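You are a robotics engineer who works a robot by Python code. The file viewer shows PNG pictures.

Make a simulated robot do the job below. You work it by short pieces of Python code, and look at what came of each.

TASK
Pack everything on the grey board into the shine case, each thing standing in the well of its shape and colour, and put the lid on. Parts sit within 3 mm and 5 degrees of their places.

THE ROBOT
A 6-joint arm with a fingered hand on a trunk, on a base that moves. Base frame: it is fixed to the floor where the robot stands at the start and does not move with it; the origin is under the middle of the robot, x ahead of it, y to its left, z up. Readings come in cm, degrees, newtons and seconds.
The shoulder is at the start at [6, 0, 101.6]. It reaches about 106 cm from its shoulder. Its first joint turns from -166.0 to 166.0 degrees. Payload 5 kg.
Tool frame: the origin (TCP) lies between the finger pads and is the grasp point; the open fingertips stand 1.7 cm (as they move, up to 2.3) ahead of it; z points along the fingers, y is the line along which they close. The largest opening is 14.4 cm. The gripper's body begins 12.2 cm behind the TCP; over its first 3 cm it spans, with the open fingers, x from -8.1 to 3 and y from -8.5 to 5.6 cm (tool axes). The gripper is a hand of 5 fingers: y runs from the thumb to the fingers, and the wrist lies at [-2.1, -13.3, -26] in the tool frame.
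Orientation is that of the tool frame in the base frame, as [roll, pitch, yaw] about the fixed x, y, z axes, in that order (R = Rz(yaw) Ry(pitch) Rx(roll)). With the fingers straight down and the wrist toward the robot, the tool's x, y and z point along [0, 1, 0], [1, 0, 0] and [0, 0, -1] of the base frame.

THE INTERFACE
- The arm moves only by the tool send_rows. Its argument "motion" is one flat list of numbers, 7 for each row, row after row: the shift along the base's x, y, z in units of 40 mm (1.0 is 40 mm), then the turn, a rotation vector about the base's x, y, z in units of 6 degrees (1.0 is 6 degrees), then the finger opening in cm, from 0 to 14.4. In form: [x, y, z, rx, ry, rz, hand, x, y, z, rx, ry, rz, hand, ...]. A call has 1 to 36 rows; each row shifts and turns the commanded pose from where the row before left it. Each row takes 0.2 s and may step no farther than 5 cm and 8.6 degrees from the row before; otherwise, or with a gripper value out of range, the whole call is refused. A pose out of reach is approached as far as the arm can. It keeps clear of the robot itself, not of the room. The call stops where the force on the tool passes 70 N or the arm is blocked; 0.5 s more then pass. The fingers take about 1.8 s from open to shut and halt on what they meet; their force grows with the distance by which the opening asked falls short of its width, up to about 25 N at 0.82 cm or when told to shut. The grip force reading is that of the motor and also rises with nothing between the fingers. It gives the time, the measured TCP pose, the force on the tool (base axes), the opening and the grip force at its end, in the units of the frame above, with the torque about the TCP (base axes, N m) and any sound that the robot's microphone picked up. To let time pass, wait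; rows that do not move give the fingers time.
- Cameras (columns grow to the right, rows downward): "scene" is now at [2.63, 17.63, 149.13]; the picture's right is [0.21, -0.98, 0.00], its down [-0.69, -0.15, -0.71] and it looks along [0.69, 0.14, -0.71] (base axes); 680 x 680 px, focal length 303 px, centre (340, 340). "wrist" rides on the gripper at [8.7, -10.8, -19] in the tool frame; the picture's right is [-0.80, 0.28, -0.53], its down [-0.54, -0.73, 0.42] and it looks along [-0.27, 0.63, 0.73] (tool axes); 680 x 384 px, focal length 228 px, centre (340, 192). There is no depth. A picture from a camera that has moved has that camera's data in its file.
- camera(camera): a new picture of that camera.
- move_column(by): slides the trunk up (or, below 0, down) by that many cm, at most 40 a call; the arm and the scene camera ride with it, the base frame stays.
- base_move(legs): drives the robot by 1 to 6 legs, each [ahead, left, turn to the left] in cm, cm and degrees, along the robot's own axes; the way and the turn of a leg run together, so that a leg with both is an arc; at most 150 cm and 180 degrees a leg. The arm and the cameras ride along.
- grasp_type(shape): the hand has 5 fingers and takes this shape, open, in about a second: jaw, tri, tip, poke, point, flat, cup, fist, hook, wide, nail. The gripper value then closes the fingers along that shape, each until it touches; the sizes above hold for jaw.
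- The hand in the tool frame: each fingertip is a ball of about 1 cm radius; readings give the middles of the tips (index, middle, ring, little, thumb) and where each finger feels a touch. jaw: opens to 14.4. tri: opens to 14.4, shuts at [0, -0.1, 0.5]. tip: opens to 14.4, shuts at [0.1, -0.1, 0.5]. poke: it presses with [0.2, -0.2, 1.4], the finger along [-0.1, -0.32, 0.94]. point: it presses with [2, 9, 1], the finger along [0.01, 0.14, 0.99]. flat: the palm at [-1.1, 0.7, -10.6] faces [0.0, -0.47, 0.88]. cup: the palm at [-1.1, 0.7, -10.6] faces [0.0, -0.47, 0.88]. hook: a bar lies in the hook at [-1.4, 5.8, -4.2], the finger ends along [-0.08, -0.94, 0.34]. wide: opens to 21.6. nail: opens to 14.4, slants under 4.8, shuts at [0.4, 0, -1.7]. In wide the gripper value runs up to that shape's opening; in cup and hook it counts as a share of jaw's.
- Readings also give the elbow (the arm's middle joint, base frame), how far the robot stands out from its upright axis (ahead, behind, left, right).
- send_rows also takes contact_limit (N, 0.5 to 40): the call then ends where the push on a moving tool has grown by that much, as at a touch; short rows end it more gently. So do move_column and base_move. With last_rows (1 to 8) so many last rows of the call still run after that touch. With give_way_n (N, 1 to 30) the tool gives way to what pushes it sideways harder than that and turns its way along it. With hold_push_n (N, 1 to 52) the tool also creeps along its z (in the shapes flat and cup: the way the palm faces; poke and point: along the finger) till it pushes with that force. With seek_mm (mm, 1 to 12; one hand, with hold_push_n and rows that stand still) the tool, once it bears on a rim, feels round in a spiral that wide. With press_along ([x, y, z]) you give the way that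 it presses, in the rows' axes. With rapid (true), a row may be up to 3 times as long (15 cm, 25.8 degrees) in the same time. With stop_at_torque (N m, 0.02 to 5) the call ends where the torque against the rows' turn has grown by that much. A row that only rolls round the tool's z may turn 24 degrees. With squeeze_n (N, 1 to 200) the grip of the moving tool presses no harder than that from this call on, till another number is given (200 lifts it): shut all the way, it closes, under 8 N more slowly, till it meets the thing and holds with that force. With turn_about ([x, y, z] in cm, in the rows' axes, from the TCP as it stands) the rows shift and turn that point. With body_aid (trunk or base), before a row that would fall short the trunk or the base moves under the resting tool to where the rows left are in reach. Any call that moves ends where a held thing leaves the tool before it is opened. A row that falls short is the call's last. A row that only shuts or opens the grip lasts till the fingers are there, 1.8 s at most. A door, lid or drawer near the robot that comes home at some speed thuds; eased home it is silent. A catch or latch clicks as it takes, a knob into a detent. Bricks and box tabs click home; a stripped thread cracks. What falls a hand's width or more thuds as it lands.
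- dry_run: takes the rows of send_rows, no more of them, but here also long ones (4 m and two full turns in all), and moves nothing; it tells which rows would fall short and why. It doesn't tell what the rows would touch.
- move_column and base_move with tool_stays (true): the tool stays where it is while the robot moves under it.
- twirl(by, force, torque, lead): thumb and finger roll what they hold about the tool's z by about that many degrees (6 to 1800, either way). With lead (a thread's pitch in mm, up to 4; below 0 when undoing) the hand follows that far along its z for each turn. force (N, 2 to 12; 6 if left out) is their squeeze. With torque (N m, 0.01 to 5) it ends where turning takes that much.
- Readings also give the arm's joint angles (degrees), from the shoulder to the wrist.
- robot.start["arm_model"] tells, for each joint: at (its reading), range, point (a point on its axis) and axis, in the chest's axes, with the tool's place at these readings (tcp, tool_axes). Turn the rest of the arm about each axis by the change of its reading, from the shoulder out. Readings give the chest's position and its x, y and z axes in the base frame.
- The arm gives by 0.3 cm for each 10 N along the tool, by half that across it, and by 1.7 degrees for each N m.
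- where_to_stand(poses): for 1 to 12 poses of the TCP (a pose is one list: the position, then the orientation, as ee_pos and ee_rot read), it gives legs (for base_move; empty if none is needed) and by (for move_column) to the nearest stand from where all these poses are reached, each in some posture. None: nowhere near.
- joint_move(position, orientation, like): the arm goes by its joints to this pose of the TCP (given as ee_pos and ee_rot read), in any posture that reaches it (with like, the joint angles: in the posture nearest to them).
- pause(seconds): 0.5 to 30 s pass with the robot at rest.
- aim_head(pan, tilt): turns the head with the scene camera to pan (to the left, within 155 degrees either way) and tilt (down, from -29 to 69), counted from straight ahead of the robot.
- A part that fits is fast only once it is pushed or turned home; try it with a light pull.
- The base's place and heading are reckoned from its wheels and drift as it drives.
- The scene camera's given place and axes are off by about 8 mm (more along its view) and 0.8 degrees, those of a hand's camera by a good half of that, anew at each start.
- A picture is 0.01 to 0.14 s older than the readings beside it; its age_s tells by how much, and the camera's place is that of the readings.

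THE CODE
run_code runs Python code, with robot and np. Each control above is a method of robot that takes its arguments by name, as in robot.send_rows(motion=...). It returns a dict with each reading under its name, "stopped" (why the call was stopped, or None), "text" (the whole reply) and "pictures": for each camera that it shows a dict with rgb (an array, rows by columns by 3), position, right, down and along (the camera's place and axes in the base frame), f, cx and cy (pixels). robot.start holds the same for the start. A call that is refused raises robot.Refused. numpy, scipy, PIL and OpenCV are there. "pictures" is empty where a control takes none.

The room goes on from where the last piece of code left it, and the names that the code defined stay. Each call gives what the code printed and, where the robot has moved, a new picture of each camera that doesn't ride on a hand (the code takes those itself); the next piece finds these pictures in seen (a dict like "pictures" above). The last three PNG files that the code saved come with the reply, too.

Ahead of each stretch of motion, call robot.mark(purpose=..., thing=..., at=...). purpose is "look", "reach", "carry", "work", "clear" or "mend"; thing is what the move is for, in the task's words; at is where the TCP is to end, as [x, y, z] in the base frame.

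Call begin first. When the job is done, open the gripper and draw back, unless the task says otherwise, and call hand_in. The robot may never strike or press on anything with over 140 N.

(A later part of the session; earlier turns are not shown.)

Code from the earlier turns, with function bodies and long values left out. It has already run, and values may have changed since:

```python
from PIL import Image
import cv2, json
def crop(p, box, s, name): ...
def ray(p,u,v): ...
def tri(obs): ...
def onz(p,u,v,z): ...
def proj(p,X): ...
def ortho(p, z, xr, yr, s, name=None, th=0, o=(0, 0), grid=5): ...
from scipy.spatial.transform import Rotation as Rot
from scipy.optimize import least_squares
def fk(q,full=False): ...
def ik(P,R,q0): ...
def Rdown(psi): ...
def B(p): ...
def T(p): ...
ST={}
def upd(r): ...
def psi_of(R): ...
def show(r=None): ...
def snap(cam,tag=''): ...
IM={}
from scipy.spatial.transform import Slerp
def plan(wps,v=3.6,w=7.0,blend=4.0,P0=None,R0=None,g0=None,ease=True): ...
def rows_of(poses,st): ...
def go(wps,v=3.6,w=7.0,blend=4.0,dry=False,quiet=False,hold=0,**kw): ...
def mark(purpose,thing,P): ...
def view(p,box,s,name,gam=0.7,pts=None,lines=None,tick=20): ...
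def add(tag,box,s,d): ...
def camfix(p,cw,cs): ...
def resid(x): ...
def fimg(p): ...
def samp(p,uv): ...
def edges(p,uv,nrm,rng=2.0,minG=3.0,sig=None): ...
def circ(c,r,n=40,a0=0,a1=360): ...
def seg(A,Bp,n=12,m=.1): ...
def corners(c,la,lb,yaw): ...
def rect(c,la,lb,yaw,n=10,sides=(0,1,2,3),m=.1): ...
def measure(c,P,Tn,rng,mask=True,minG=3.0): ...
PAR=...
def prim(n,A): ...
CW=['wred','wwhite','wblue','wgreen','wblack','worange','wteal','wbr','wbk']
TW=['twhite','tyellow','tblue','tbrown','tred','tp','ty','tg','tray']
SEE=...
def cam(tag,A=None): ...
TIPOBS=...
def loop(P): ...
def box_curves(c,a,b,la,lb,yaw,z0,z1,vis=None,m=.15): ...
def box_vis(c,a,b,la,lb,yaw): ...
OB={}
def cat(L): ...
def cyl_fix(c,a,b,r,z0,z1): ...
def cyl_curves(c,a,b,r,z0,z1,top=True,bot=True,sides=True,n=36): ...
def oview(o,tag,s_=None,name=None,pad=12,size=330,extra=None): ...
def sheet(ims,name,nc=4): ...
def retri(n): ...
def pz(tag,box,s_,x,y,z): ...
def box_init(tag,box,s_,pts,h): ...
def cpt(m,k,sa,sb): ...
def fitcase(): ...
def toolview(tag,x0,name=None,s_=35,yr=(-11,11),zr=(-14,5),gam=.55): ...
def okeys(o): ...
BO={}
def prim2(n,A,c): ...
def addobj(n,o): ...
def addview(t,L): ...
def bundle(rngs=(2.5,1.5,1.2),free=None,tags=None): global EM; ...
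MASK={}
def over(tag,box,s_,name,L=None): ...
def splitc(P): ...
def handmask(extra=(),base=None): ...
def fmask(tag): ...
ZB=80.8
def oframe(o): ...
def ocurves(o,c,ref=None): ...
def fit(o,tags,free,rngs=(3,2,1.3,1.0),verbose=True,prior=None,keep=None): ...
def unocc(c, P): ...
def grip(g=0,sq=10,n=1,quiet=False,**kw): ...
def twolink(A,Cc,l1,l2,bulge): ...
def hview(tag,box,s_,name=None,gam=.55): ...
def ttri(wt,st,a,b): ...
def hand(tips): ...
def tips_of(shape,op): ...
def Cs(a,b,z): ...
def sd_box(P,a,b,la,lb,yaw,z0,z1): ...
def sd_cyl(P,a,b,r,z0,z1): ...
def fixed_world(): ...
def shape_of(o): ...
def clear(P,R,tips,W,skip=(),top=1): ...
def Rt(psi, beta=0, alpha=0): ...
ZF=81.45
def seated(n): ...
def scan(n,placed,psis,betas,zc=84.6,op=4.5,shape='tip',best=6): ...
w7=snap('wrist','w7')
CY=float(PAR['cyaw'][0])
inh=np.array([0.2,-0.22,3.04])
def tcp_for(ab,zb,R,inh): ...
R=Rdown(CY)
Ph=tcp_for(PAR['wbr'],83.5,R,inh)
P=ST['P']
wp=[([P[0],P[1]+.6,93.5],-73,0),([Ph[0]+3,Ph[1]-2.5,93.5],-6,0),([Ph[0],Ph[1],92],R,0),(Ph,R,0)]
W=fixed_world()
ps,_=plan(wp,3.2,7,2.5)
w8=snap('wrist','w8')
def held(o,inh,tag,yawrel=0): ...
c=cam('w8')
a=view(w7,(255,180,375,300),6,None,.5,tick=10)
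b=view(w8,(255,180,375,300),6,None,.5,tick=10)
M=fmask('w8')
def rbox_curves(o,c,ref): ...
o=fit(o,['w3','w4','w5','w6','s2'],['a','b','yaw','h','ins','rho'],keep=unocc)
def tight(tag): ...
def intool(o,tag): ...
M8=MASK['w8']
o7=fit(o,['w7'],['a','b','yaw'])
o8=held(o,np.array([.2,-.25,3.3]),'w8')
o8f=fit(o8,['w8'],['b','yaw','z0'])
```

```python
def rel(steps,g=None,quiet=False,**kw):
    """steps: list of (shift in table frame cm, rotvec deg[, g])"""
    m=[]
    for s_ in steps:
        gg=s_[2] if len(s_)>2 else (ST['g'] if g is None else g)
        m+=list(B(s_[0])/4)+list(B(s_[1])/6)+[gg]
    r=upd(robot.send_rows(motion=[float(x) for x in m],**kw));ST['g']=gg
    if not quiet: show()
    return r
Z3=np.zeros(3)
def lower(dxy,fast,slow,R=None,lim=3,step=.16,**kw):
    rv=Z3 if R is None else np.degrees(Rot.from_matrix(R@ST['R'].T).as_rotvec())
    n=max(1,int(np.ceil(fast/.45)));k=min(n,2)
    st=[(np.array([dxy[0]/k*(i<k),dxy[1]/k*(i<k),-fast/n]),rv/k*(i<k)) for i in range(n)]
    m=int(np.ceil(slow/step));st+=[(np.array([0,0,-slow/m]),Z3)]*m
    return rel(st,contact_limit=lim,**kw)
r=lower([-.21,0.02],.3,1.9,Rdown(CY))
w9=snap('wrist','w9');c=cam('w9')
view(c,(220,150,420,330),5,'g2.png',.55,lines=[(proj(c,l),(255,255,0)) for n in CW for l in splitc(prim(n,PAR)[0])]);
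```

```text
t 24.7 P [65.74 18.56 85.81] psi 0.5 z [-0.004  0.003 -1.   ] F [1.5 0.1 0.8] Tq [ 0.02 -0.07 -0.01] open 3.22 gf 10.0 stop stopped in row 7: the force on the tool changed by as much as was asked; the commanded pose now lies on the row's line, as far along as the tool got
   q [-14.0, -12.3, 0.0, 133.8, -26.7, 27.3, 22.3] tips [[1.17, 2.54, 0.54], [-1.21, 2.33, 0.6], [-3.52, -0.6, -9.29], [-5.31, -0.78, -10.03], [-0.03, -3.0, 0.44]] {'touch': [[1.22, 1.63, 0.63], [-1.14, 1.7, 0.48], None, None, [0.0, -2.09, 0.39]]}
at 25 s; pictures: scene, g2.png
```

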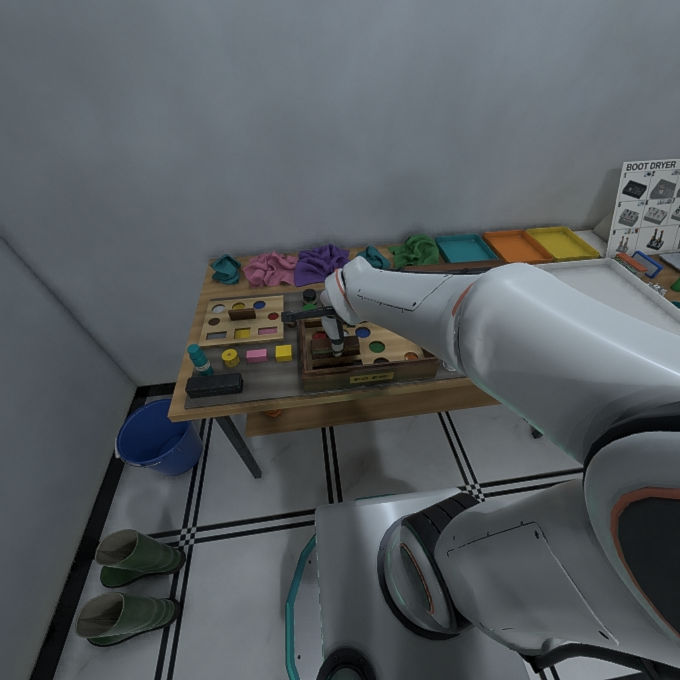

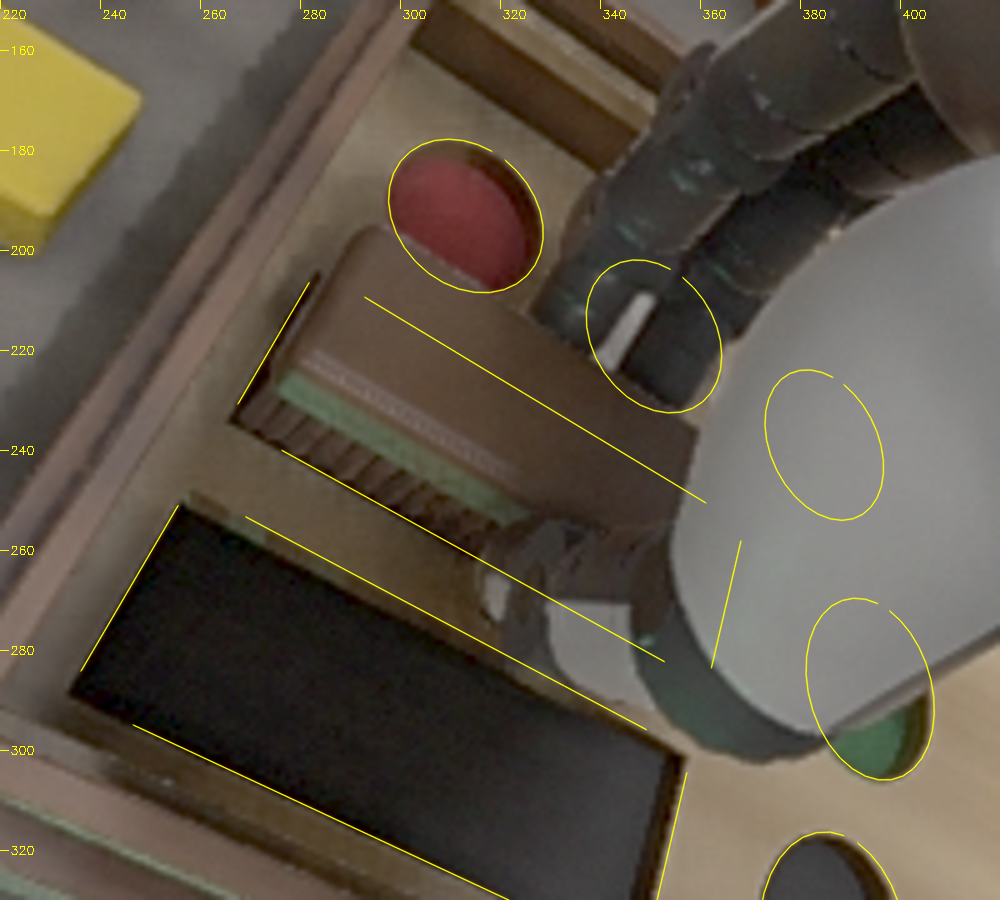

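```python
def rectv(tag,z,ar,br,s_,name=None,gam=.5,lines=(),grid=1):
    c=dict(cam(tag));c['rgb']=((np.asarray(c['rgb'])/255.)**gam*255).astype(np.uint8)
    im=ortho(c,z,ar,br,s_,None,grid=grid)
    for L in lines:
        q=np.c_[(br[1]-L[:,1])*s_,(ar[1]-L[:,0])*s_];cv2.polylines(im,[np.round((q-.5)*16).astype(np.int32)],False,(0,255,255),1,cv2.LINE_AA,4)
    if name: Image.fromarray(im).save(name)
    return im
a=rectv('w9',82.41,(61,69),(16,27),90,None,lines=[loop(corners([*PAR['wbr'][:2],0],4,12.2,CY))])
Image.fromarray(a).save('g5.png')
o=OB['brbrush']
rectv('w6',80.8,(82,92),(-2,8),80,'g6.png',lines=[loop(corners([o['a'],o['b'],0],3.8,12,o['yaw']))]);
```

```text
at 25 s; pictures: g5.png, g6.png
```

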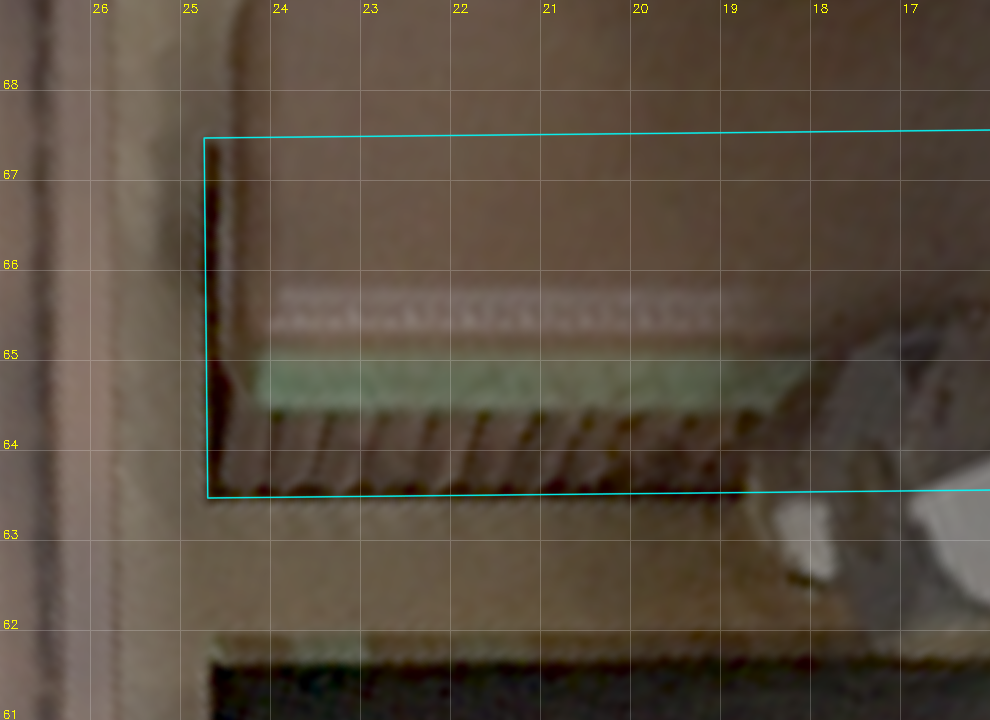

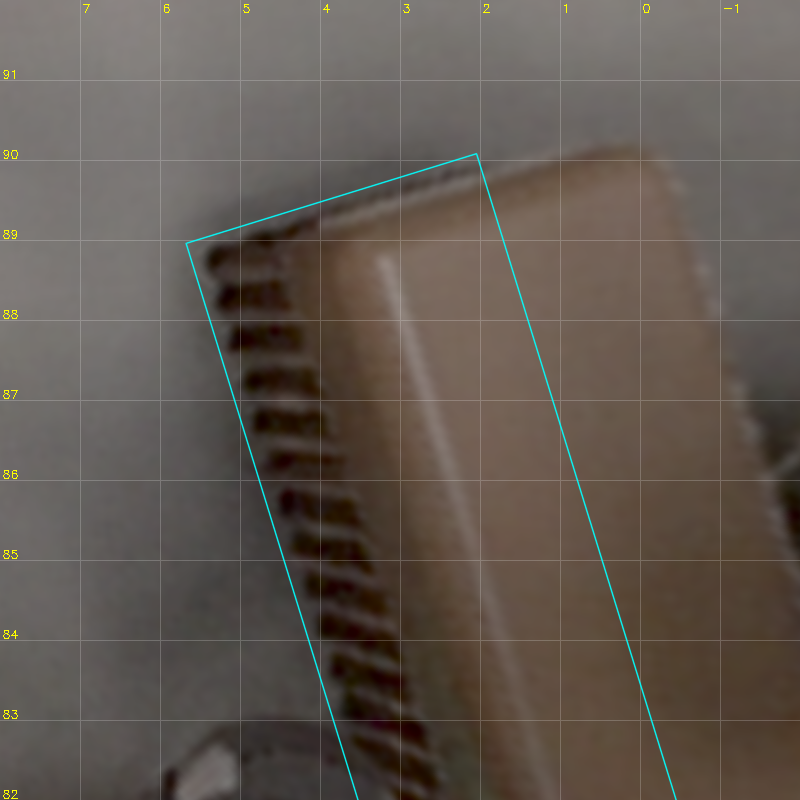

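```python
st=[(np.array([.12,-.02,.08]),np.array([0,0,.35]))]+[(np.array([0,0,-.16]),Z3)]*9
r=rel(st,contact_limit=3)
w9b=snap('wrist','w9b')
rectv('w9b',82.41,(61,69),(16,27),90,'g5.png',lines=[loop(corners([*PAR['wbr'][:2],0],4,12.2,CY))]);
```

```text
t 27.1 P [65.73 18.43 84.97] psi 1.2 z [-0.002  0.005 -1.   ] F [ 1.2 -0.4 -0.8] Tq [-0.01 -0.01  0.06] open 3.23 gf 9.8 stop stopped in row 10: the force on the tool changed by as much as was asked; the commanded pose now lies on the row's line, as far along as the tool got
   q [-13.6, -11.5, 0.0, 134.5, -26.3, 25.4, 22.4] tips [[1.2, 2.36, 0.48], [-1.14, 2.4, 0.53], [-3.52, -0.6, -9.29], [-5.31, -0.78, -10.03], [0.03, -3.12, 0.4]] {'touch': [[1.21, 1.55, 0.54], [-1.18, 1.52, 0.45], None, None, [0.05, -2.25, 0.4]]}
at 27 s; pictures: scene, g5.png
```

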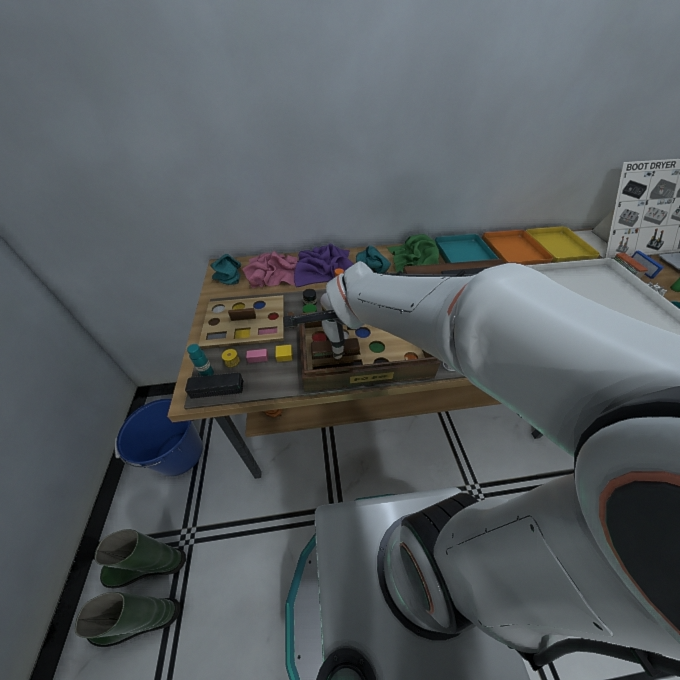

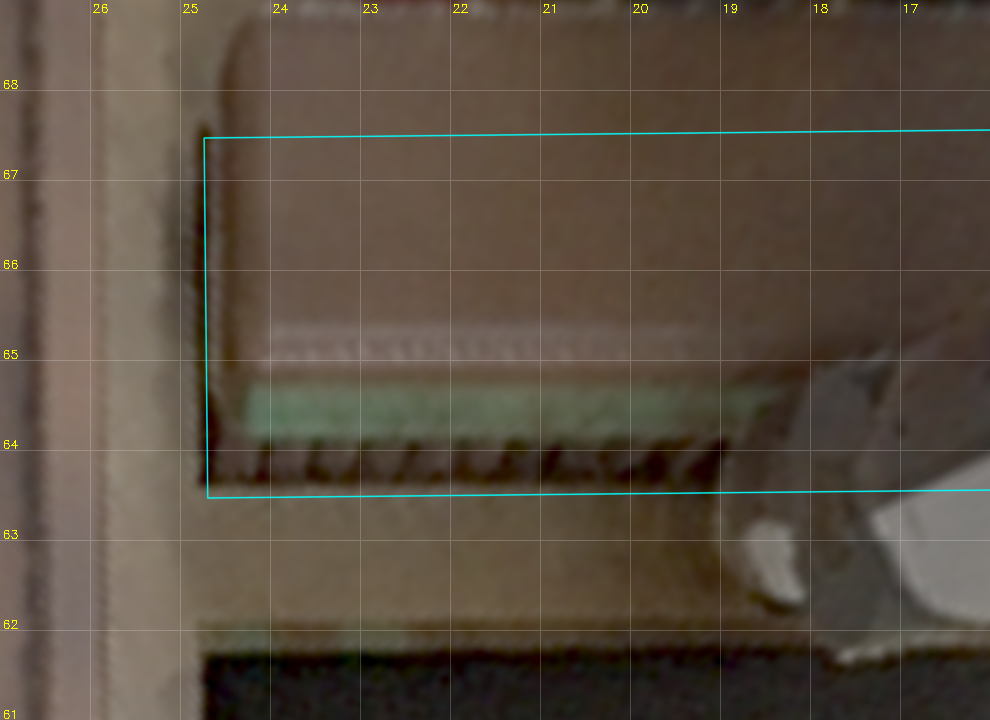

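```python
def localize(tag,L,rngs=(2.5,1.5,1.2),store=True,verbose=True,sp=.12,sr=.2):
    """the true pose of a wrist picture from mapped edges"""
    d=np.zeros(6);A=dict(PAR)
    for rng in rngs:
        A['d_'+tag]=d;c=cam(tag,A);E=[]
        for n in L:
            P,Tn=prim2(n,PAR,c);ok,q,nr,G=measure(c,P,Tn,rng,MASK.get(tag,True))
            if ok.sum()>2: E.append((P[ok],q[ok],nr[ok]))
        P,q,nr=[np.concatenate([e[i] for e in E]) for i in range(3)]
        def f(x):
            A['d_'+tag]=x;return np.r_[((proj(cam(tag,A),P)-q)*nr).sum(1)/.3,x/np.array([sp]*3+[sr]*3)]
        s=least_squares(f,d,loss='cauchy');d=s.x
    if store: PAR['d_'+tag]=d
    if verbose: print(tag,'d',d.round(2),'n',len(P),'med %.2f'%(np.median(np.abs(s.fun))*.3))
    return d
for t in('w8','w9','w9b'):
    MASK[t]=M8
    localize(t,['wred','wbk','wblack','wbr'],store=False);localize(t,['tp','ty','tg','tray','tred','tblue'],store=False);localize(t,['wred','wbk','wblack','tp','ty','tg','tray','tred','tblue'])
```

```text
w8 d [ 0.03 -0.11  0.02 -0.11 -0.02 -0.01] n 95 med 0.08
w8 d [ 0.04 -0.09 -0.03 -0.13 -0.06 -0.01] n 184 med 0.06
w8 d [ 0.03 -0.11  0.01 -0.16 -0.02  0.01] n 274 med 0.07
w9 d [ 0.02  0.    0.08 -0.16 -0.04  0.09] n 89 med 0.06
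w9 d [ 0.04  0.02  0.03 -0.11 -0.01  0.11] n 181 med 0.06
w9 d [ 0.02  0.01  0.07 -0.16  0.03  0.11] n 270 med 0.06
w9b d [-0.1  -0.09  0.02 -0.08 -0.01  0.12] n 90 med 0.06
w9b d [-0.09 -0.1  -0.04  0.01  0.01  0.18] n 173 med 0.06
w9b d [-0.1  -0.09  0.01 -0.08  0.04  0.15] n 264 med 0.06
at 27 s; pictures: none, as the robot has not moved
```

```python
ST['C']=np.array([65.76,18.45,84.97]);ST['CR']=Rdown(1.0)
def settle(r,gain=.25):
    if r['stopped']: return
    if np.linalg.norm(r['wrist_force'])<4:
        ST['C']=ST['C']+gain*(ST['P']-ST['C']);ST['CR']=Rot.from_rotvec(gain*Rot.from_matrix(ST['R']@ST['CR'].T).as_rotvec()).as_matrix()@ST['CR']
def send(poses,quiet=False,**kw):
    for i in range(0,len(poses),36):
        ps=poses[i:i+36];st=(ST['C'],ST['CR'])
        r=upd(robot.send_rows(motion=rows_of(ps,st),**kw))
        if r['stopped']:
            # the commanded pose lies on the path, as far along as the tool got
            pts=[st]+[(p,R) for p,R,g in ps];best=None
            for (p0,R0),(p1,R1) in zip(pts[:-1],pts[1:]):
                d=p1-p0;t=np.clip((ST['P']-p0)@d/max(d@d,1e-9),0,1);q=p0+t*d;e=np.linalg.norm(q-ST['P'])
                if best is None or e<best[0]: best=(e,q,Slerp([0,1],Rot.from_matrix([R0,R1]))(t).as_matrix())
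            ST['C'],ST['CR']=(best[1],best[2]) if best[0]<.5 else (ST['P'].copy(),ST['R'].copy())
            ST['g']=ps[-1][2];break
        ST['C'],ST['CR'],ST['g']=ps[-1][0].copy(),ps[-1][1].copy(),ps[-1][2]
    settle(r)
    if not quiet: show();print('   cmd',ST['C'].round(2),'%.1f'%psi_of(ST['CR']))
    return r
def path(wps,v=3.6,w=7.0,blend=4.0,pre=(),ease=True):
    """pre: poses that come first"""
    P0,R0,g0=pre[-1] if len(pre) else (ST['C'],ST['CR'],ST['g'])
    return list(pre)+plan(wps,v,w,blend,P0,R0,g0,ease)[0]
def still(g): return [(ST['C'].copy(),ST['CR'].copy(),g)]
def dry(ps): return [robot.dry_run(motion=rows_of(ps[:36],(ST['C'],ST['CR'])))['text'].split('\nfingertips')[0]]
def check(ps,shape,W,skip=(),op=None):
    out=[];prev=(ST['C'],ST['CR'],ST['g'])
    for p,R,g in ps:
        for t in(.5,1):
            Rm=Slerp([0,1],Rot.from_matrix([prev[1],R]))(t).as_matrix();gg=op if op is not None else prev[2]+(g-prev[2])*t
            out.append(clear(prev[0]+(p-prev[0])*t,Rm,tips_of(shape,gg),W,skip))
        prev=(p,R,g)
    m={}
    for d,n,f in out:
        if n not in m or d<m[n][0]: m[n]=(d,f)
    return sorted([(v[0],n,v[1]) for n,v in m.items()])[:5]
def grip(g=0,sq=10,n=1,quiet=False,**kw): return send(still(g)*n,quiet,squeeze_n=sq,**kw)
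OB['rsmall']=dict(k='bot',a=66.7,b=-18,r=1.45,r2=.9,h=4.2,h1=2.6,z0=ZB);OB['bsmall']=dict(k='bot',a=77.5,b=29,r=1.45,r2=.9,h=4.2,h1=2.6,z0=ZB)
OB['lid'].update(a=82.7,b=-21.1,la=20.3,lb=31.5,h=6.2)
PLACED=[]
def world():
    W=fixed_world();W.update({n:shape_of(o) for n,o in OB.items()});W.update({n:seated(n) for n in PLACED})
    W['lidgrip']=('box',82.7,-21.1,4,14,.6,87,90.5)
    if not ST.get('trayin'): W['tray']=('box',*PAR['tray'][:4],.6,ZB,82);W['trayh']=('box',*PAR['tray'][:2],1,7,.6,82,85.2)
    return W
BRUSH=OB.pop('brbrush');PLACED.append('wbr')
o=OB['bkbrush'];C=ST['C']
mark('clear','brown brush',[C[0],C[1],92])
ps=path([([C[0],C[1],93.5],None,6)],v=3,pre=still(5.2))
ps2=path([([C[0],C[1],94],None,6),([60,38,96],-65,12),([o['a'],o['b'],94.5],o['yaw']-90,13.6),([o['a'],o['b'],89],None,13.6)],pre=still(5.2),blend=3)
print(check(ps2,'tri',world()),dry(ps2),len(ps2))
k=next(i for i,p in enumerate(ps2) if p[0][2]>92)
```

```text
[(-0.75, 'wbr', 'td'), (3.53, 'bkbrush', 'f1d'), (4.16, 'lip_back', 'f1m'), (4.2, 'bteal', 'td'), (5.66, 'lip_left', 'td')] ['every row is in reach'] 19
at 27 s; pictures: scene
```

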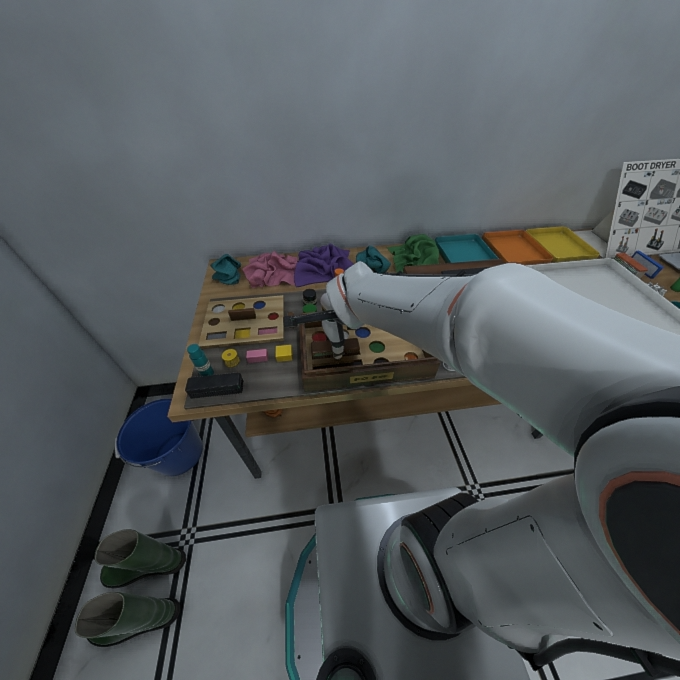

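```python
r=send(path([([C[0],C[1],90.5],None,5.8)],v=3,pre=still(5.2)))
snap('wrist','w10')
mark('reach','black brush',[o['a'],o['b'],83.6])
ps=path([([C[0]-.5,C[1]+2,94.5],-5,7),([60,38,96],-65,12),([o['a'],o['b'],94.5],o['yaw']-90,13.6),([o['a'],o['b'],89],None,13.6)],blend=3)
print(check(ps,'tri',world()))
r=send(ps)
snap('wrist','w11');snap('scene','s11');MASK['w11']=fmask('w11')
view(IM['w10'],(180,100,480,340),4,'i1.png',.55)
c=cam('w11');view(c,(0,0,680,384),2,'i2.png',lines=[proj(c,l[0]) for l in ocurves(o,c)]);
```

```text
t 30.2 P [65.92 18.57 90.36] psi 1.1 z [-0.004  0.003 -1.   ] F [-0.4  0.4  0.2] Tq [0.03 0.   0.02] open 5.6 gf 0.0 stop None
   q [-13.7, -15.3, 0.0, 129.6, -23.7, 35.2, 14.1] tips [[1.25, 3.94, 0.59], [-1.17, 3.9, 0.55], [-3.52, -1.0, -7.91], [-5.26, -1.21, -8.77], [-0.01, -4.02, 0.4]] {}
   cmd [65.8  18.48 90.46] 1.0
[(3.53, 'bkbrush', 'f1d'), (4.2, 'bteal', 'td'), (4.7, 'lip_back', 'f1d'), (5.89, 'lip_front', 'td'), (5.89, 'lip_left', 'td')]
t 33.8 P [58.49 47.29 88.74] psi -89.6 z [-0.     0.002 -1.   ] F [ 0.1 -1.8  0.3] Tq [ 0.02  0.   -0.03] open 13.57 gf 0.0 stop None
   q [-55.4, 34.1, 0.0, 70.9, -70.5, 133.8, 95.4] tips [[1.28, 7.69, 0.57], [-1.16, 7.8, 0.49], [-3.52, -1.0, -7.91], [-5.26, -1.21, -8.77], [0.02, -7.91, 0.47]] {}
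   cmd [58.54 47.29 88.94] -89.6
at 34 s; pictures: scene, i1.png, i2.png
```

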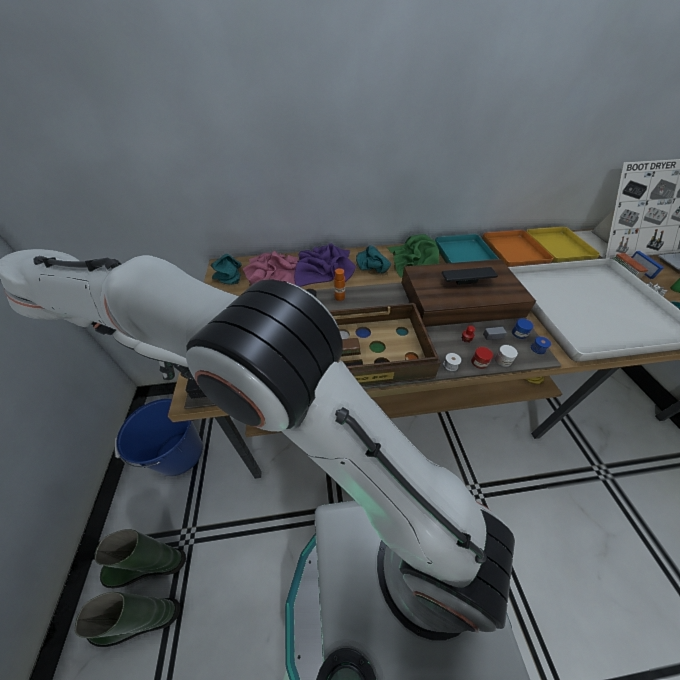

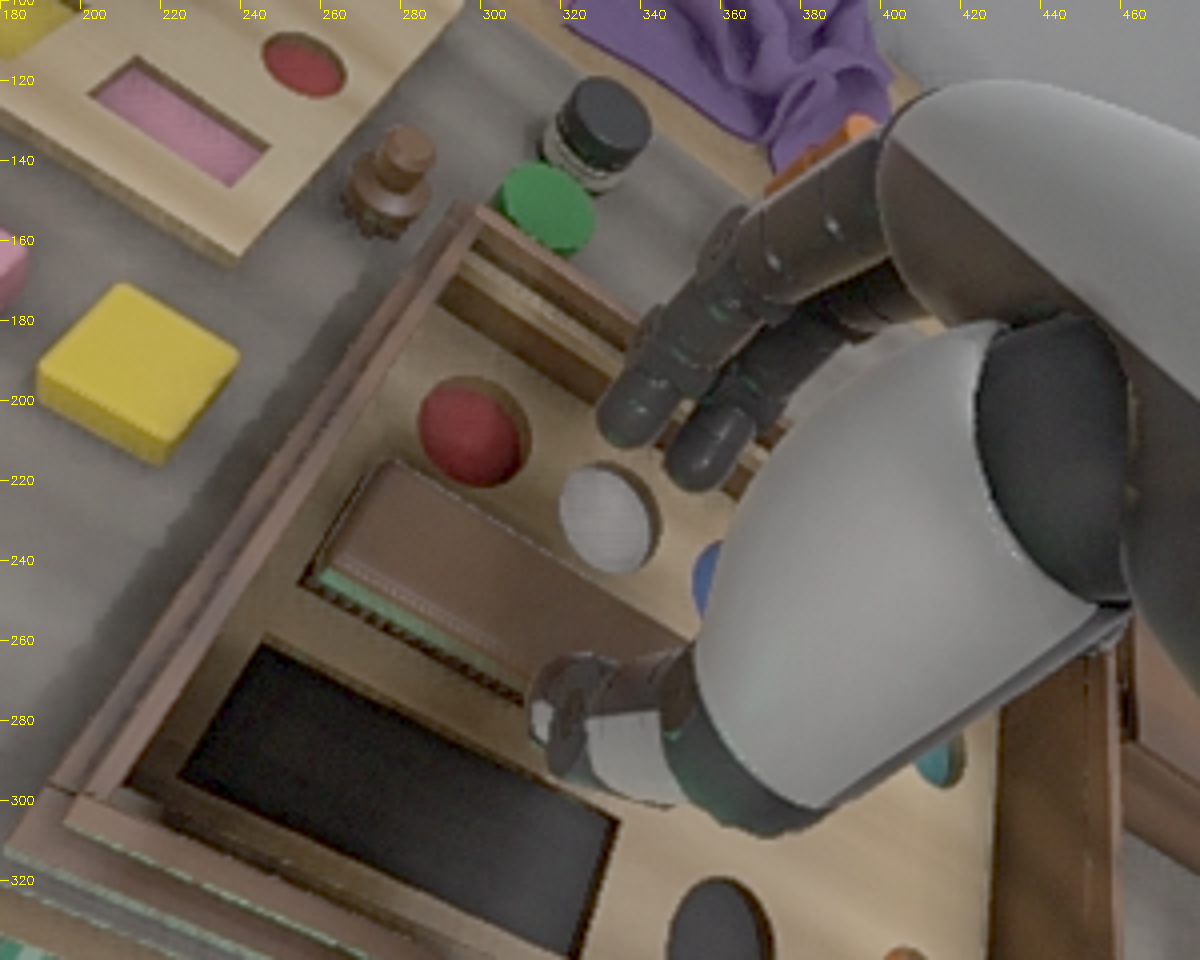

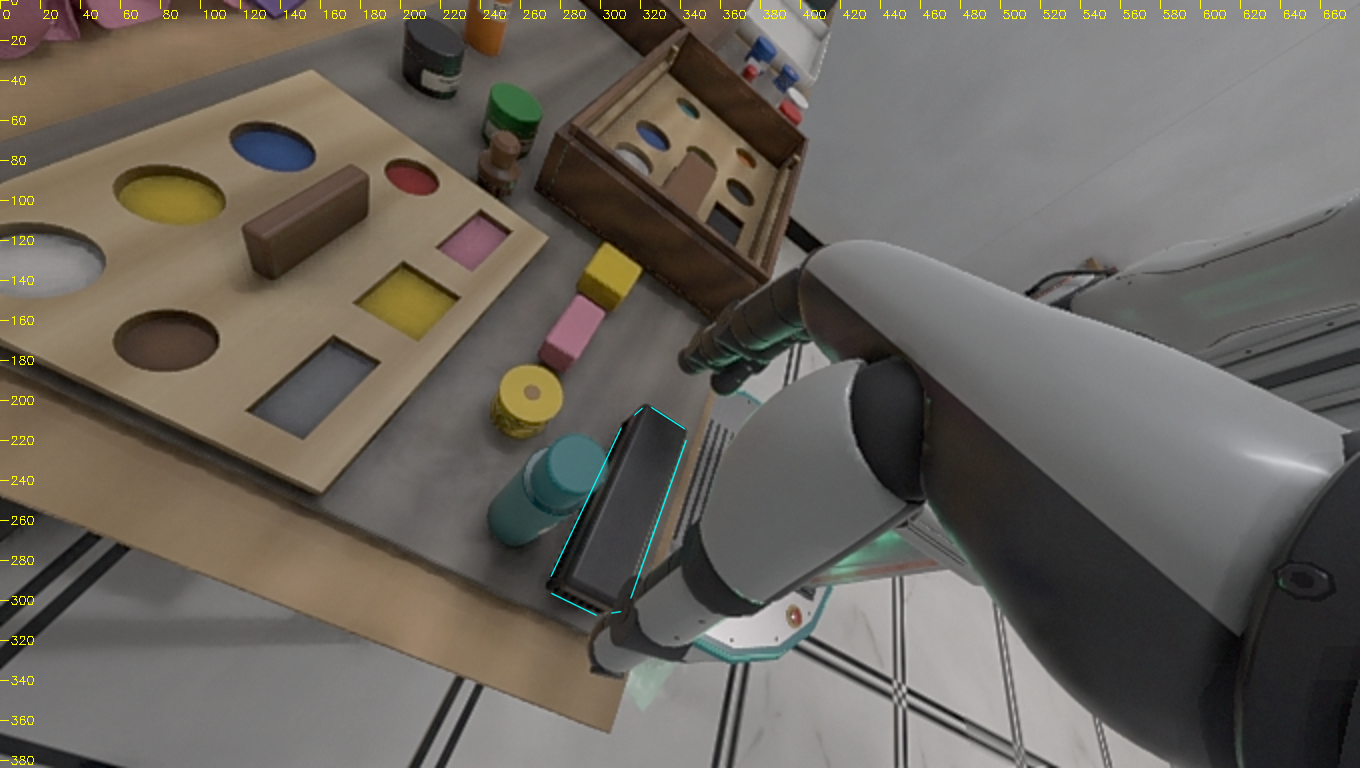

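```python
import inspect
DSIG=np.array([.06,.06,.06,.12,.12,.12])
def bundle(rngs=(2.5,1.5,1.2),free=None,tags=None):
  global EM
  from scipy.sparse import lil_matrix
  for rng in rngs:
    EM=[]
    for t,L in SEE.items():
        if tags and t not in tags: continue
        c=cam(t)
        for n in L:
            P,Tn=prim2(n,PAR,c);ok,q,nr,G=measure(c,P,Tn,rng if c['cam']=='wrist' else min(rng,1.5),MASK.get(t,True))
            if ok.sum()>3: EM.append((t,n,ok,q[ok],nr[ok]))
    keys=free or [k for k in PAR if not k.startswith('d_') or k[2:] in SEE];sz=[len(PAR[k]) for k in keys];x0=np.concatenate([PAR[k] for k in keys])
    def un(x):
        A=dict(PAR);A.update(zip(keys,np.split(x,np.cumsum(sz)[:-1])));return A
    def f(x):
        A=un(x);C={t:cam(t,A) for t in {e[0] for e in EM}|{o[0] for o in TIPOBS}};cache={};r=[]
        for t,n,ok,q,nr in EM:
            if n in BO: P=prim2(n,A,C[t])[0]
            else:
                if n not in cache: cache[n]=prim(n,A)[0]
                P=cache[n]
            r.append(((proj(C[t],P[ok])-q)*nr).sum(1)/((.35 if C[t]['cam']=='wrist' else .5)*(1.6 if n in BO else 1)))
        for t,i,u,v,sg in TIPOBS:
            p=IM[t];A0=dict(A);A0['d_'+t]=np.zeros(6);cc=cam(t,A0) if p['cam']=='wrist' else C[t]
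            r.append((proj(cc,p['P']+p['R']@np.array(p['r']['fingertips'][i]))-[u,v])/sg)
        r+=[A['cw']/np.array([.3,.3,.3,.4,.4,.4,.002]),A['cs']/np.array([.6,.6,.8,.6,.6,.6,.002])]
        r+=[A[k]/DSIG for k in keys if k.startswith('d_')];r.append((x-x0)/2)
        return np.concatenate(r)
    s=least_squares(f,x0,loss='soft_l1',max_nfev=8)
    PAR.update(un(s.x));ne=sum(e[2].sum() for e in EM);print('rng',rng,'n',ne,'med %.3f'%(np.median(np.abs(s.fun[:ne]))*.35))
  return s
MASK['w10']=fmask('w10');MASK['w8']=M8
addview('w11',TW+['wblue','wteal','worange','wblack','jblack']);localize('w11',TW)
addview('w10',['wred','wwhite','wbk','wblack','tp','ty','tg','tray','tred','tblue']);localize('w10',SEE['w10'])
SEE['w8']=['wred','wbk','wblack','tp','ty','tg','tray','tred','tblue']
old={k:v_.copy() for k,v_ in PAR.items()}
s=bundle((1.5,1.2))
for k,v_ in PAR.items(): print(k,v_.round(2),(v_-old[k]).round(2))
```

```text
w11 d [-0.16 -0.09 -0.12  0.11 -0.13  0.1 ] n 276 med 0.13
w10 d [-0.08 -0.15  0.06 -0.18  0.    0.02] n 333 med 0.06
rng 1.5 n 3216 med 0.080
rng 1.2 n 3207 med 0.080
cw [ 0.23  0.44  0.06  0.25 -0.72  0.41 -0.  ] [ 0.04 -0.04  0.08 -0.12  0.01  0.06 -0.  ]
cs [-0.22  0.35  0.21 -0.03 -0.5   0.19 -0.  ] [-0.09 -0.09 -0.02 -0.07  0.07  0.12  0.  ]
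zi [82.39] [-0.02]
zt [81.98] [0.01]
cyaw [0.45] [-0.13]
tyaw [0.47] [-0.17]
wred [71.03 22.27  2.09] [ 0.03  0.   -0.  ]
wwhite [71.06 16.47  2.1 ] [ 0.01  0.   -0.  ]
wblue [71.12 10.66  2.07] [ 0.  0. -0.]
wgreen [65.63  7.92  2.08] [-0.    0.01 -0.  ]
wblack [60.03  7.87  2.08] [-0.    0.02 -0.  ]
worange [61.19  0.19  1.69] [-0.02  0.02 -0.  ]
wteal [70.2   0.26  1.68] [-0.03 -0.   -0.01]
twhite [86.24 50.79  1.89] [ 0.07 -0.03  0.01]
tbrown [80.75 51.16  1.59] [ 0.08 -0.    0.02]
tblue [86.34 39.    1.87] [ 0.03 -0.04  0.  ]
tred [80.87 34.75  1.57] [ 0.04 -0.02  0.01]
tyellow [86.29 45.    1.9 ] [ 0.07 -0.03  0.  ]
wbr [65.55 18.63  4.   12.2 ] [ 0.02  0.01 -0.    0.01]
wbk [60.05 18.59  4.   12.2 ] [0.02 0.02 0.01 0.01]
tp [75.36 36.1   2.59  5.2 ] [ 0.04 -0.01  0.01  0.  ]
ty [75.31 42.91  3.8   4.21] [ 0.07 -0.01 -0.01 -0.01]
tg [75.25 49.72  2.6   5.21] [0.08 0.   0.03 0.02]
tray [80.81 42.94 17.82 22.05] [ 0.05 -0.02 -0.04  0.02]
d_w2 [0.03 0.05 0.   0.03 0.07 0.04] [0.04 0.04 0.03 0.05 0.   0.02]
d_w3 [ 0.04  0.01 -0.06  0.09  0.01 -0.02] [ 0.    0.02 -0.03  0.08  0.03 -0.  ]
d_w4 [-0.06  0.04  0.    0.12 -0.02 -0.04] [-0.04  0.04 -0.02  0.02 -0.01 -0.01]
d_s2 [-0.    0.   -0.    0.02 -0.    0.01] [-0.    0.   -0.    0.01 -0.    0.  ]
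zb [80.88] [-0.06]
o_jred [ 58.6  -16.75   1.97   3.65] [-0.07  0.01  0.    0.03]
o_swhite [58.57 -9.25  1.8   2.71] [-0.04  0.02  0.    0.04]
o_jblack [86.8  23.99  1.96  3.62] [ 0.05 -0.02  0.    0.02]
o_otop [87.86 14.99  1.3   9.65] [ 0.01 -0.04  0.    0.04]
d_w5 [ 0.02  0.01  0.03 -0.06 -0.03  0.05] [ 0.02  0.01  0.   -0.03 -0.06  0.03]
d_w8 [ 0.04 -0.06  0.   -0.09 -0.01 -0.  ] [ 0.01  0.05 -0.01  0.07  0.01 -0.01]
d_w9 [ 0.02  0.01  0.07 -0.16  0.03  0.11] [0. 0. 0. 0. 0. 0.]
d_w9b [-0.1  -0.09  0.01 -0.08  0.04  0.15] [0. 0. 0. 0. 0. 0.]
d_w11 [-0.03  0.01 -0.04 -0.02 -0.   -0.02] [ 0.12  0.11  0.07 -0.13  0.13 -0.12]
d_w10 [-0.06 -0.11  0.05 -0.1   0.03  0.01] [ 0.02  0.04 -0.01  0.08  0.03 -0.01]
at 34 s; pictures: none, as the robot has not moved
```

```python
CY=float(PAR['cyaw'][0]);RC=Rot.from_euler('z',CY,degrees=True).as_matrix();CM=fitcase();print({k:round(v,2) for k,v in CM.items()})
o=dict(OB['bkbrush']);o.update(la=3.8,lb=12,rho=.35,rb=.05,ins=.15,h=3.55)
OB['bkbrush']=fit(o,['w2','w11','s2'],['a','b','yaw','h','rho','ins'])
OB['bteal']=fit(OB['bteal'],['w2','w11','s2'],['a','b','r','r2','h'])
OB['syellow']=fit(dict(OB['syellow'],z0=80.85,h=2.75),['w2','w11','w8','s2'],['a','b','r','h'])
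for n,la,lb in(('pink',2.4,5.),('yellow',3.6,4.)):
    o=dict(OB[n]);o.update(k='rbox',la=la,lb=lb,h=2.4,rho=.25,ins=0,z0=ZB);OB[n]=fit(o,['w2','w3','w10','w11','s2'],['a','b','yaw','h','la','lb'])
x,e=tri([(cam('w11'),505/2,143/2),(cam('w10'),180+407/4,100+148/4),(cam('w3'),846/5,628/5)]);print(x,e)
OB['bsmall']=fit(dict(k='bot',a=x[0],b=x[1],r=1.5,r2=.85,h=x[2]-ZB,h1=2.4,z0=ZB),['w2','w10','w11'],['a','b','r','r2','h'])
OB['jgreen']=fit(dict(OB['jgreen'],z0=ZB),['w3','w4','w10','w11'],['a','b','r','h'],keep=unocc)
OB['trayh']=fit(dict(k='rbox',a=80.8,b=42.94,la=1.4,lb=7,yaw=.47,h=3,z0=81.98,rho=.2,rb=.01),['w2','w3','w11','s2'],['a','b','la','lb','h'],rngs=(5,3,2,1.3))
sheet([oview(OB[n],t) for n,ts in dict(bkbrush=['w11'],bteal=['w11'],syellow=['w11'],pink=['w11','w2'],yellow=['w11','w10'],bsmall=['w11','w10','w2'],jgreen=['w11'],trayh=['w11','w3','w2']).items() for t in ts],'i1.png',5)
```

```text
[[-0.5, 0.4], [-0.8, -0.5], [-0.1, -0.1], [0.6, 0.6], [2.2, 0.0], [0.8, -0.2], [-0.1, 0.7], [-0.1, -0.5], [-0.3, 0.1], [2.2, 0.4], [-0.4, 0.1], [0.6, 0.1], [0.4, -0.0], [-1.1, 0.0], [-0.6, -0.3], [1.2, -1.8], [-0.5, 0.8], [1.1, -1.0], [0.7, 0.9], [0.1, -1.1], [-0.3, -0.1], [-0.2, -0.3], [-1.9, 1.6], [0.1, 2.2], [0.8, -1.3], [-0.0, -0.4], [-0.1, -0.4], [0.1, 0.3], [-0.1, 0.0]]
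{'ca': 65.65, 'cb': 11.44, 'La': 18.0, 'Lb': 29.16, 't1': 0.49, 't2': 1.13, 'zl': 87.43, 'zs': 86.58, 'lw': 0.53, 'zle': 85.89, 'bsl': -7.74, 'bsr': -8.37, 'zst': 87.43, 'zlb': 85.36, 'z0': 81.1}
{'k': 'rbox', 'a': 58.62, 'b': 47.3, 'lb': 12.0, 'la': 3.8, 'yaw': 0.4, 'h': 3.64, 'z0': 80.8, 'rho': 0.72, 'ins': 0.15, 'hb': 1.5, 'rb': 0.05} n 290 med 0.13 sd [0.   0.01 0.09 0.03 0.04 0.01]
{'k': 'bot', 'a': 63.6, 'b': 50.49, 'r': 1.56, 'r2': 1.29, 'h': 9.69, 'h1': 7.3, 'z0': 80.78} n 187 med 0.19 sd [0.01 0.01 0.01 0.01 0.02]
{'k': 'spool', 'a': 66.64, 'b': 44.84, 'r': 1.8, 'h': 2.74, 'z0': 80.85} n 259 med 0.13 sd [0.01 0.01 0.   0.01]
{'k': 'rbox', 'a': 66.68, 'b': 38.34, 'lb': 4.9, 'la': 2.31, 'yaw': 0.61, 'h': 2.44, 'z0': 80.8, 'rho': 0.25, 'ins': 0.0} n 232 med 0.11 sd [0.01 0.01 0.2  0.02 0.01 0.02]
{'k': 'rbox', 'a': 66.73, 'b': 31.62, 'lb': 3.92, 'la': 3.53, 'yaw': 0.55, 'h': 2.44, 'z0': 80.8, 'rho': 0.25, 'ins': 0.0} n 243 med 0.11 sd [0.01 0.01 0.22 0.02 0.01 0.02]
[77.84 29.56 84.74] [0.05 0.07 0.04]
{'k': 'bot', 'a': 77.82, 'b': 29.49, 'r': 1.4, 'r2': 1.0, 'h': 4.02, 'h1': 2.4, 'z0': 80.8} n 201 med 0.23 sd [0.01 0.01 0.01 0.01 0.02]
{'k': 'jar', 'a': 79.87, 'b': 24.27, 'r': 1.94, 'h': 3.72, 'z0': 80.8} n 177 med 0.15 sd [0.01 0.01 0.01 0.01]
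{'k': 'rbox', 'a': 80.86, 'b': 42.96, 'la': 1.01, 'lb': 6.87, 'yaw': 0.47, 'h': 3.38, 'z0': 81.98, 'rho': 0.2, 'rb': 0.01} n 260 med 0.10 sd [0.01 0.01 0.01 0.02 0.01]
at 34 s; pictures: i1.png
```

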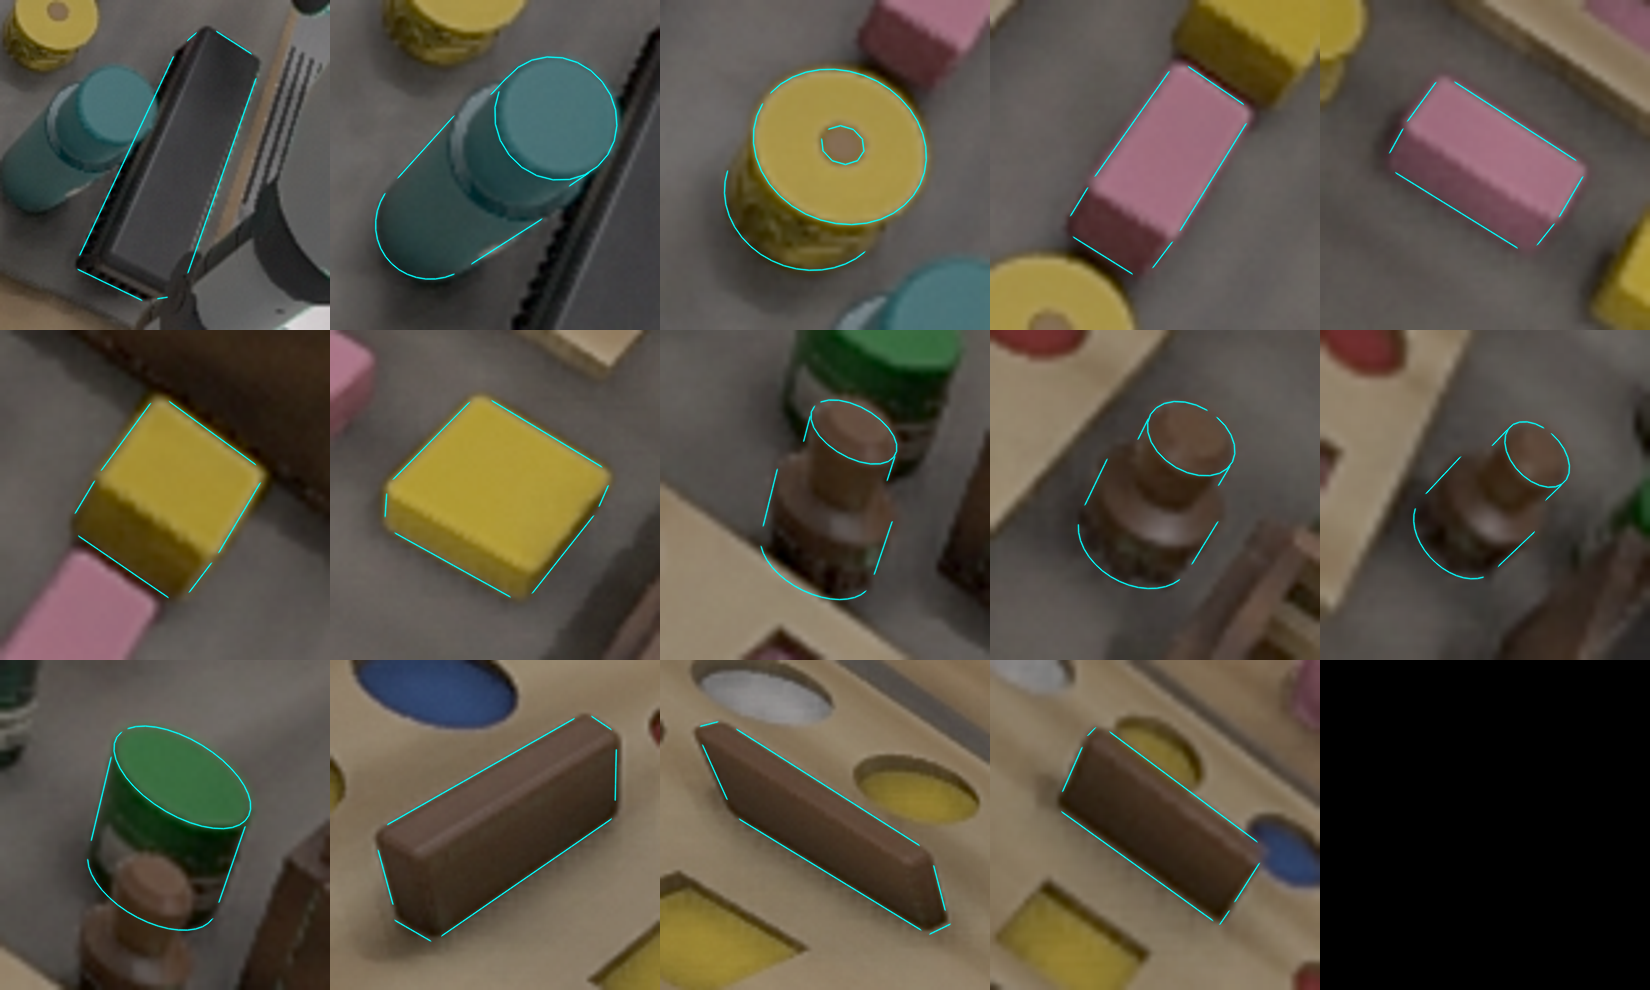

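```python
o=OB['bkbrush'];W=world()
for off in(1.2,1.4,1.6):
  for al in(0,-4):
    R=Rt(CY-90,0,al);inh=np.array([0,0,2.9]);
    edge=Cs(-5.55,1.09,82.41)  # rim of the well's right end
    Pb=edge+R@np.array([0,-(6.1-off-0.0)+0,0]);P=Pb-R@inh
    print(off,al,P.round(2),clear(P,R,tips_of('tri',12.2),W,top=3))
ps=path([([o['a'],o['b'],83.6],o['yaw']-90,13.4)],v=2.0)
print(check(ps,'tri',W))
r=send(ps)
r=grip(0,12)
snap('wrist','w12');MASK['w12']=fmask('w12');localize('w12',TW)
o12=fit(o,['w12'],['a','b','yaw']);print(np.round(intool(o12,'w12'),2))
sheet([oview(o12,'w12',size=800)],'i1.png',1)
```

```text
1.2 0 [60.05 17.38 85.31] [(-0.26, 'lip_left', 'tp'), (-0.03, 'wall_left', 'td'), (0.69, 'ledge_front', 'f1d')]
1.2 -4 [60.05 17.57 84.96] [(-0.58, 'lip_left', 'tp'), (-0.58, 'wall_left', 'tp'), (0.59, 'insert', 'td')]
1.4 0 [60.05 17.18 85.31] [(-0.06, 'lip_left', 'tp'), (0.16, 'wall_left', 'td'), (0.69, 'ledge_front', 'f1d')]
1.4 -4 [60.05 17.37 84.98] [(-0.38, 'lip_left', 'tp'), (-0.38, 'wall_left', 'tp'), (0.61, 'insert', 'td')]
1.6 0 [60.05 16.98 85.31] [(0.14, 'lip_left', 'tp'), (0.35, 'wall_left', 'td'), (0.69, 'ledge_front', 'f1d')]
1.6 -4 [60.05 17.17 84.99] [(-0.18, 'lip_left', 'tp'), (-0.18, 'wall_left', 'tp'), (0.62, 'insert', 'td')]
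[(0.68, 'bkbrush', 'td')]
t 35.7 P [58.51 47.32 83.57] psi -89.5 z [-0.     0.003 -1.   ] F [-0.4  0.1  0.6] Tq [ 0.01  0.01 -0.04] open 13.26 gf 0.0 stop None
   q [-55.3, 36.2, 0.0, 74.8, -63.8, 124.1, 103.6] tips [[1.28, 7.73, 0.63], [-1.2, 7.65, 0.55], [-3.52, -1.0, -7.91], [-5.26, -1.21, -8.77], [-0.02, -7.74, 0.35]] {}
   cmd [58.59 47.3  83.59] -89.6
t 37.2 P [58.51 47.33 83.56] psi -89.5 z [-0.     0.003 -1.   ] F [0.2 0.9 0.9] Tq [ 0.05 -0.04 -0.03] open 12.07 gf 11.7 stop None
   q [-55.3, 36.2, 0.0, 74.8, -63.8, 124.1, 103.7] tips [[1.25, 6.92, 0.6], [-1.35, 6.77, 0.69], [-3.55, -1.03, -8.52], [-5.09, -1.05, -9.47], [-0.04, -6.78, 0.49]] {'touch': [[1.23, 6.18, 0.33], [-1.26, 6.14, 0.57], None, None, [-0.02, -5.92, -0.05]]}
   cmd [58.57 47.31 83.58] -89.6
w12 d [ 0.08  0.08 -0.01 -0.    0.01 -0.07] n 259 med 0.08
{'k': 'rbox', 'a': 58.63, 'b': 47.35, 'lb': 12.0, 'la': 3.8, 'yaw': 0.24, 'h': 3.64, 'z0': 80.8, 'rho': 0.72, 'ins': 0.15, 'hb': 1.5, 'rb': 0.05} n 28 med 0.15 sd [0.01 0.03 0.24]
[[  0.11  -0.01   2.76]
 [ -0.16  -0.16 -89.74]]
at 37 s; pictures: scene, i1.png
```

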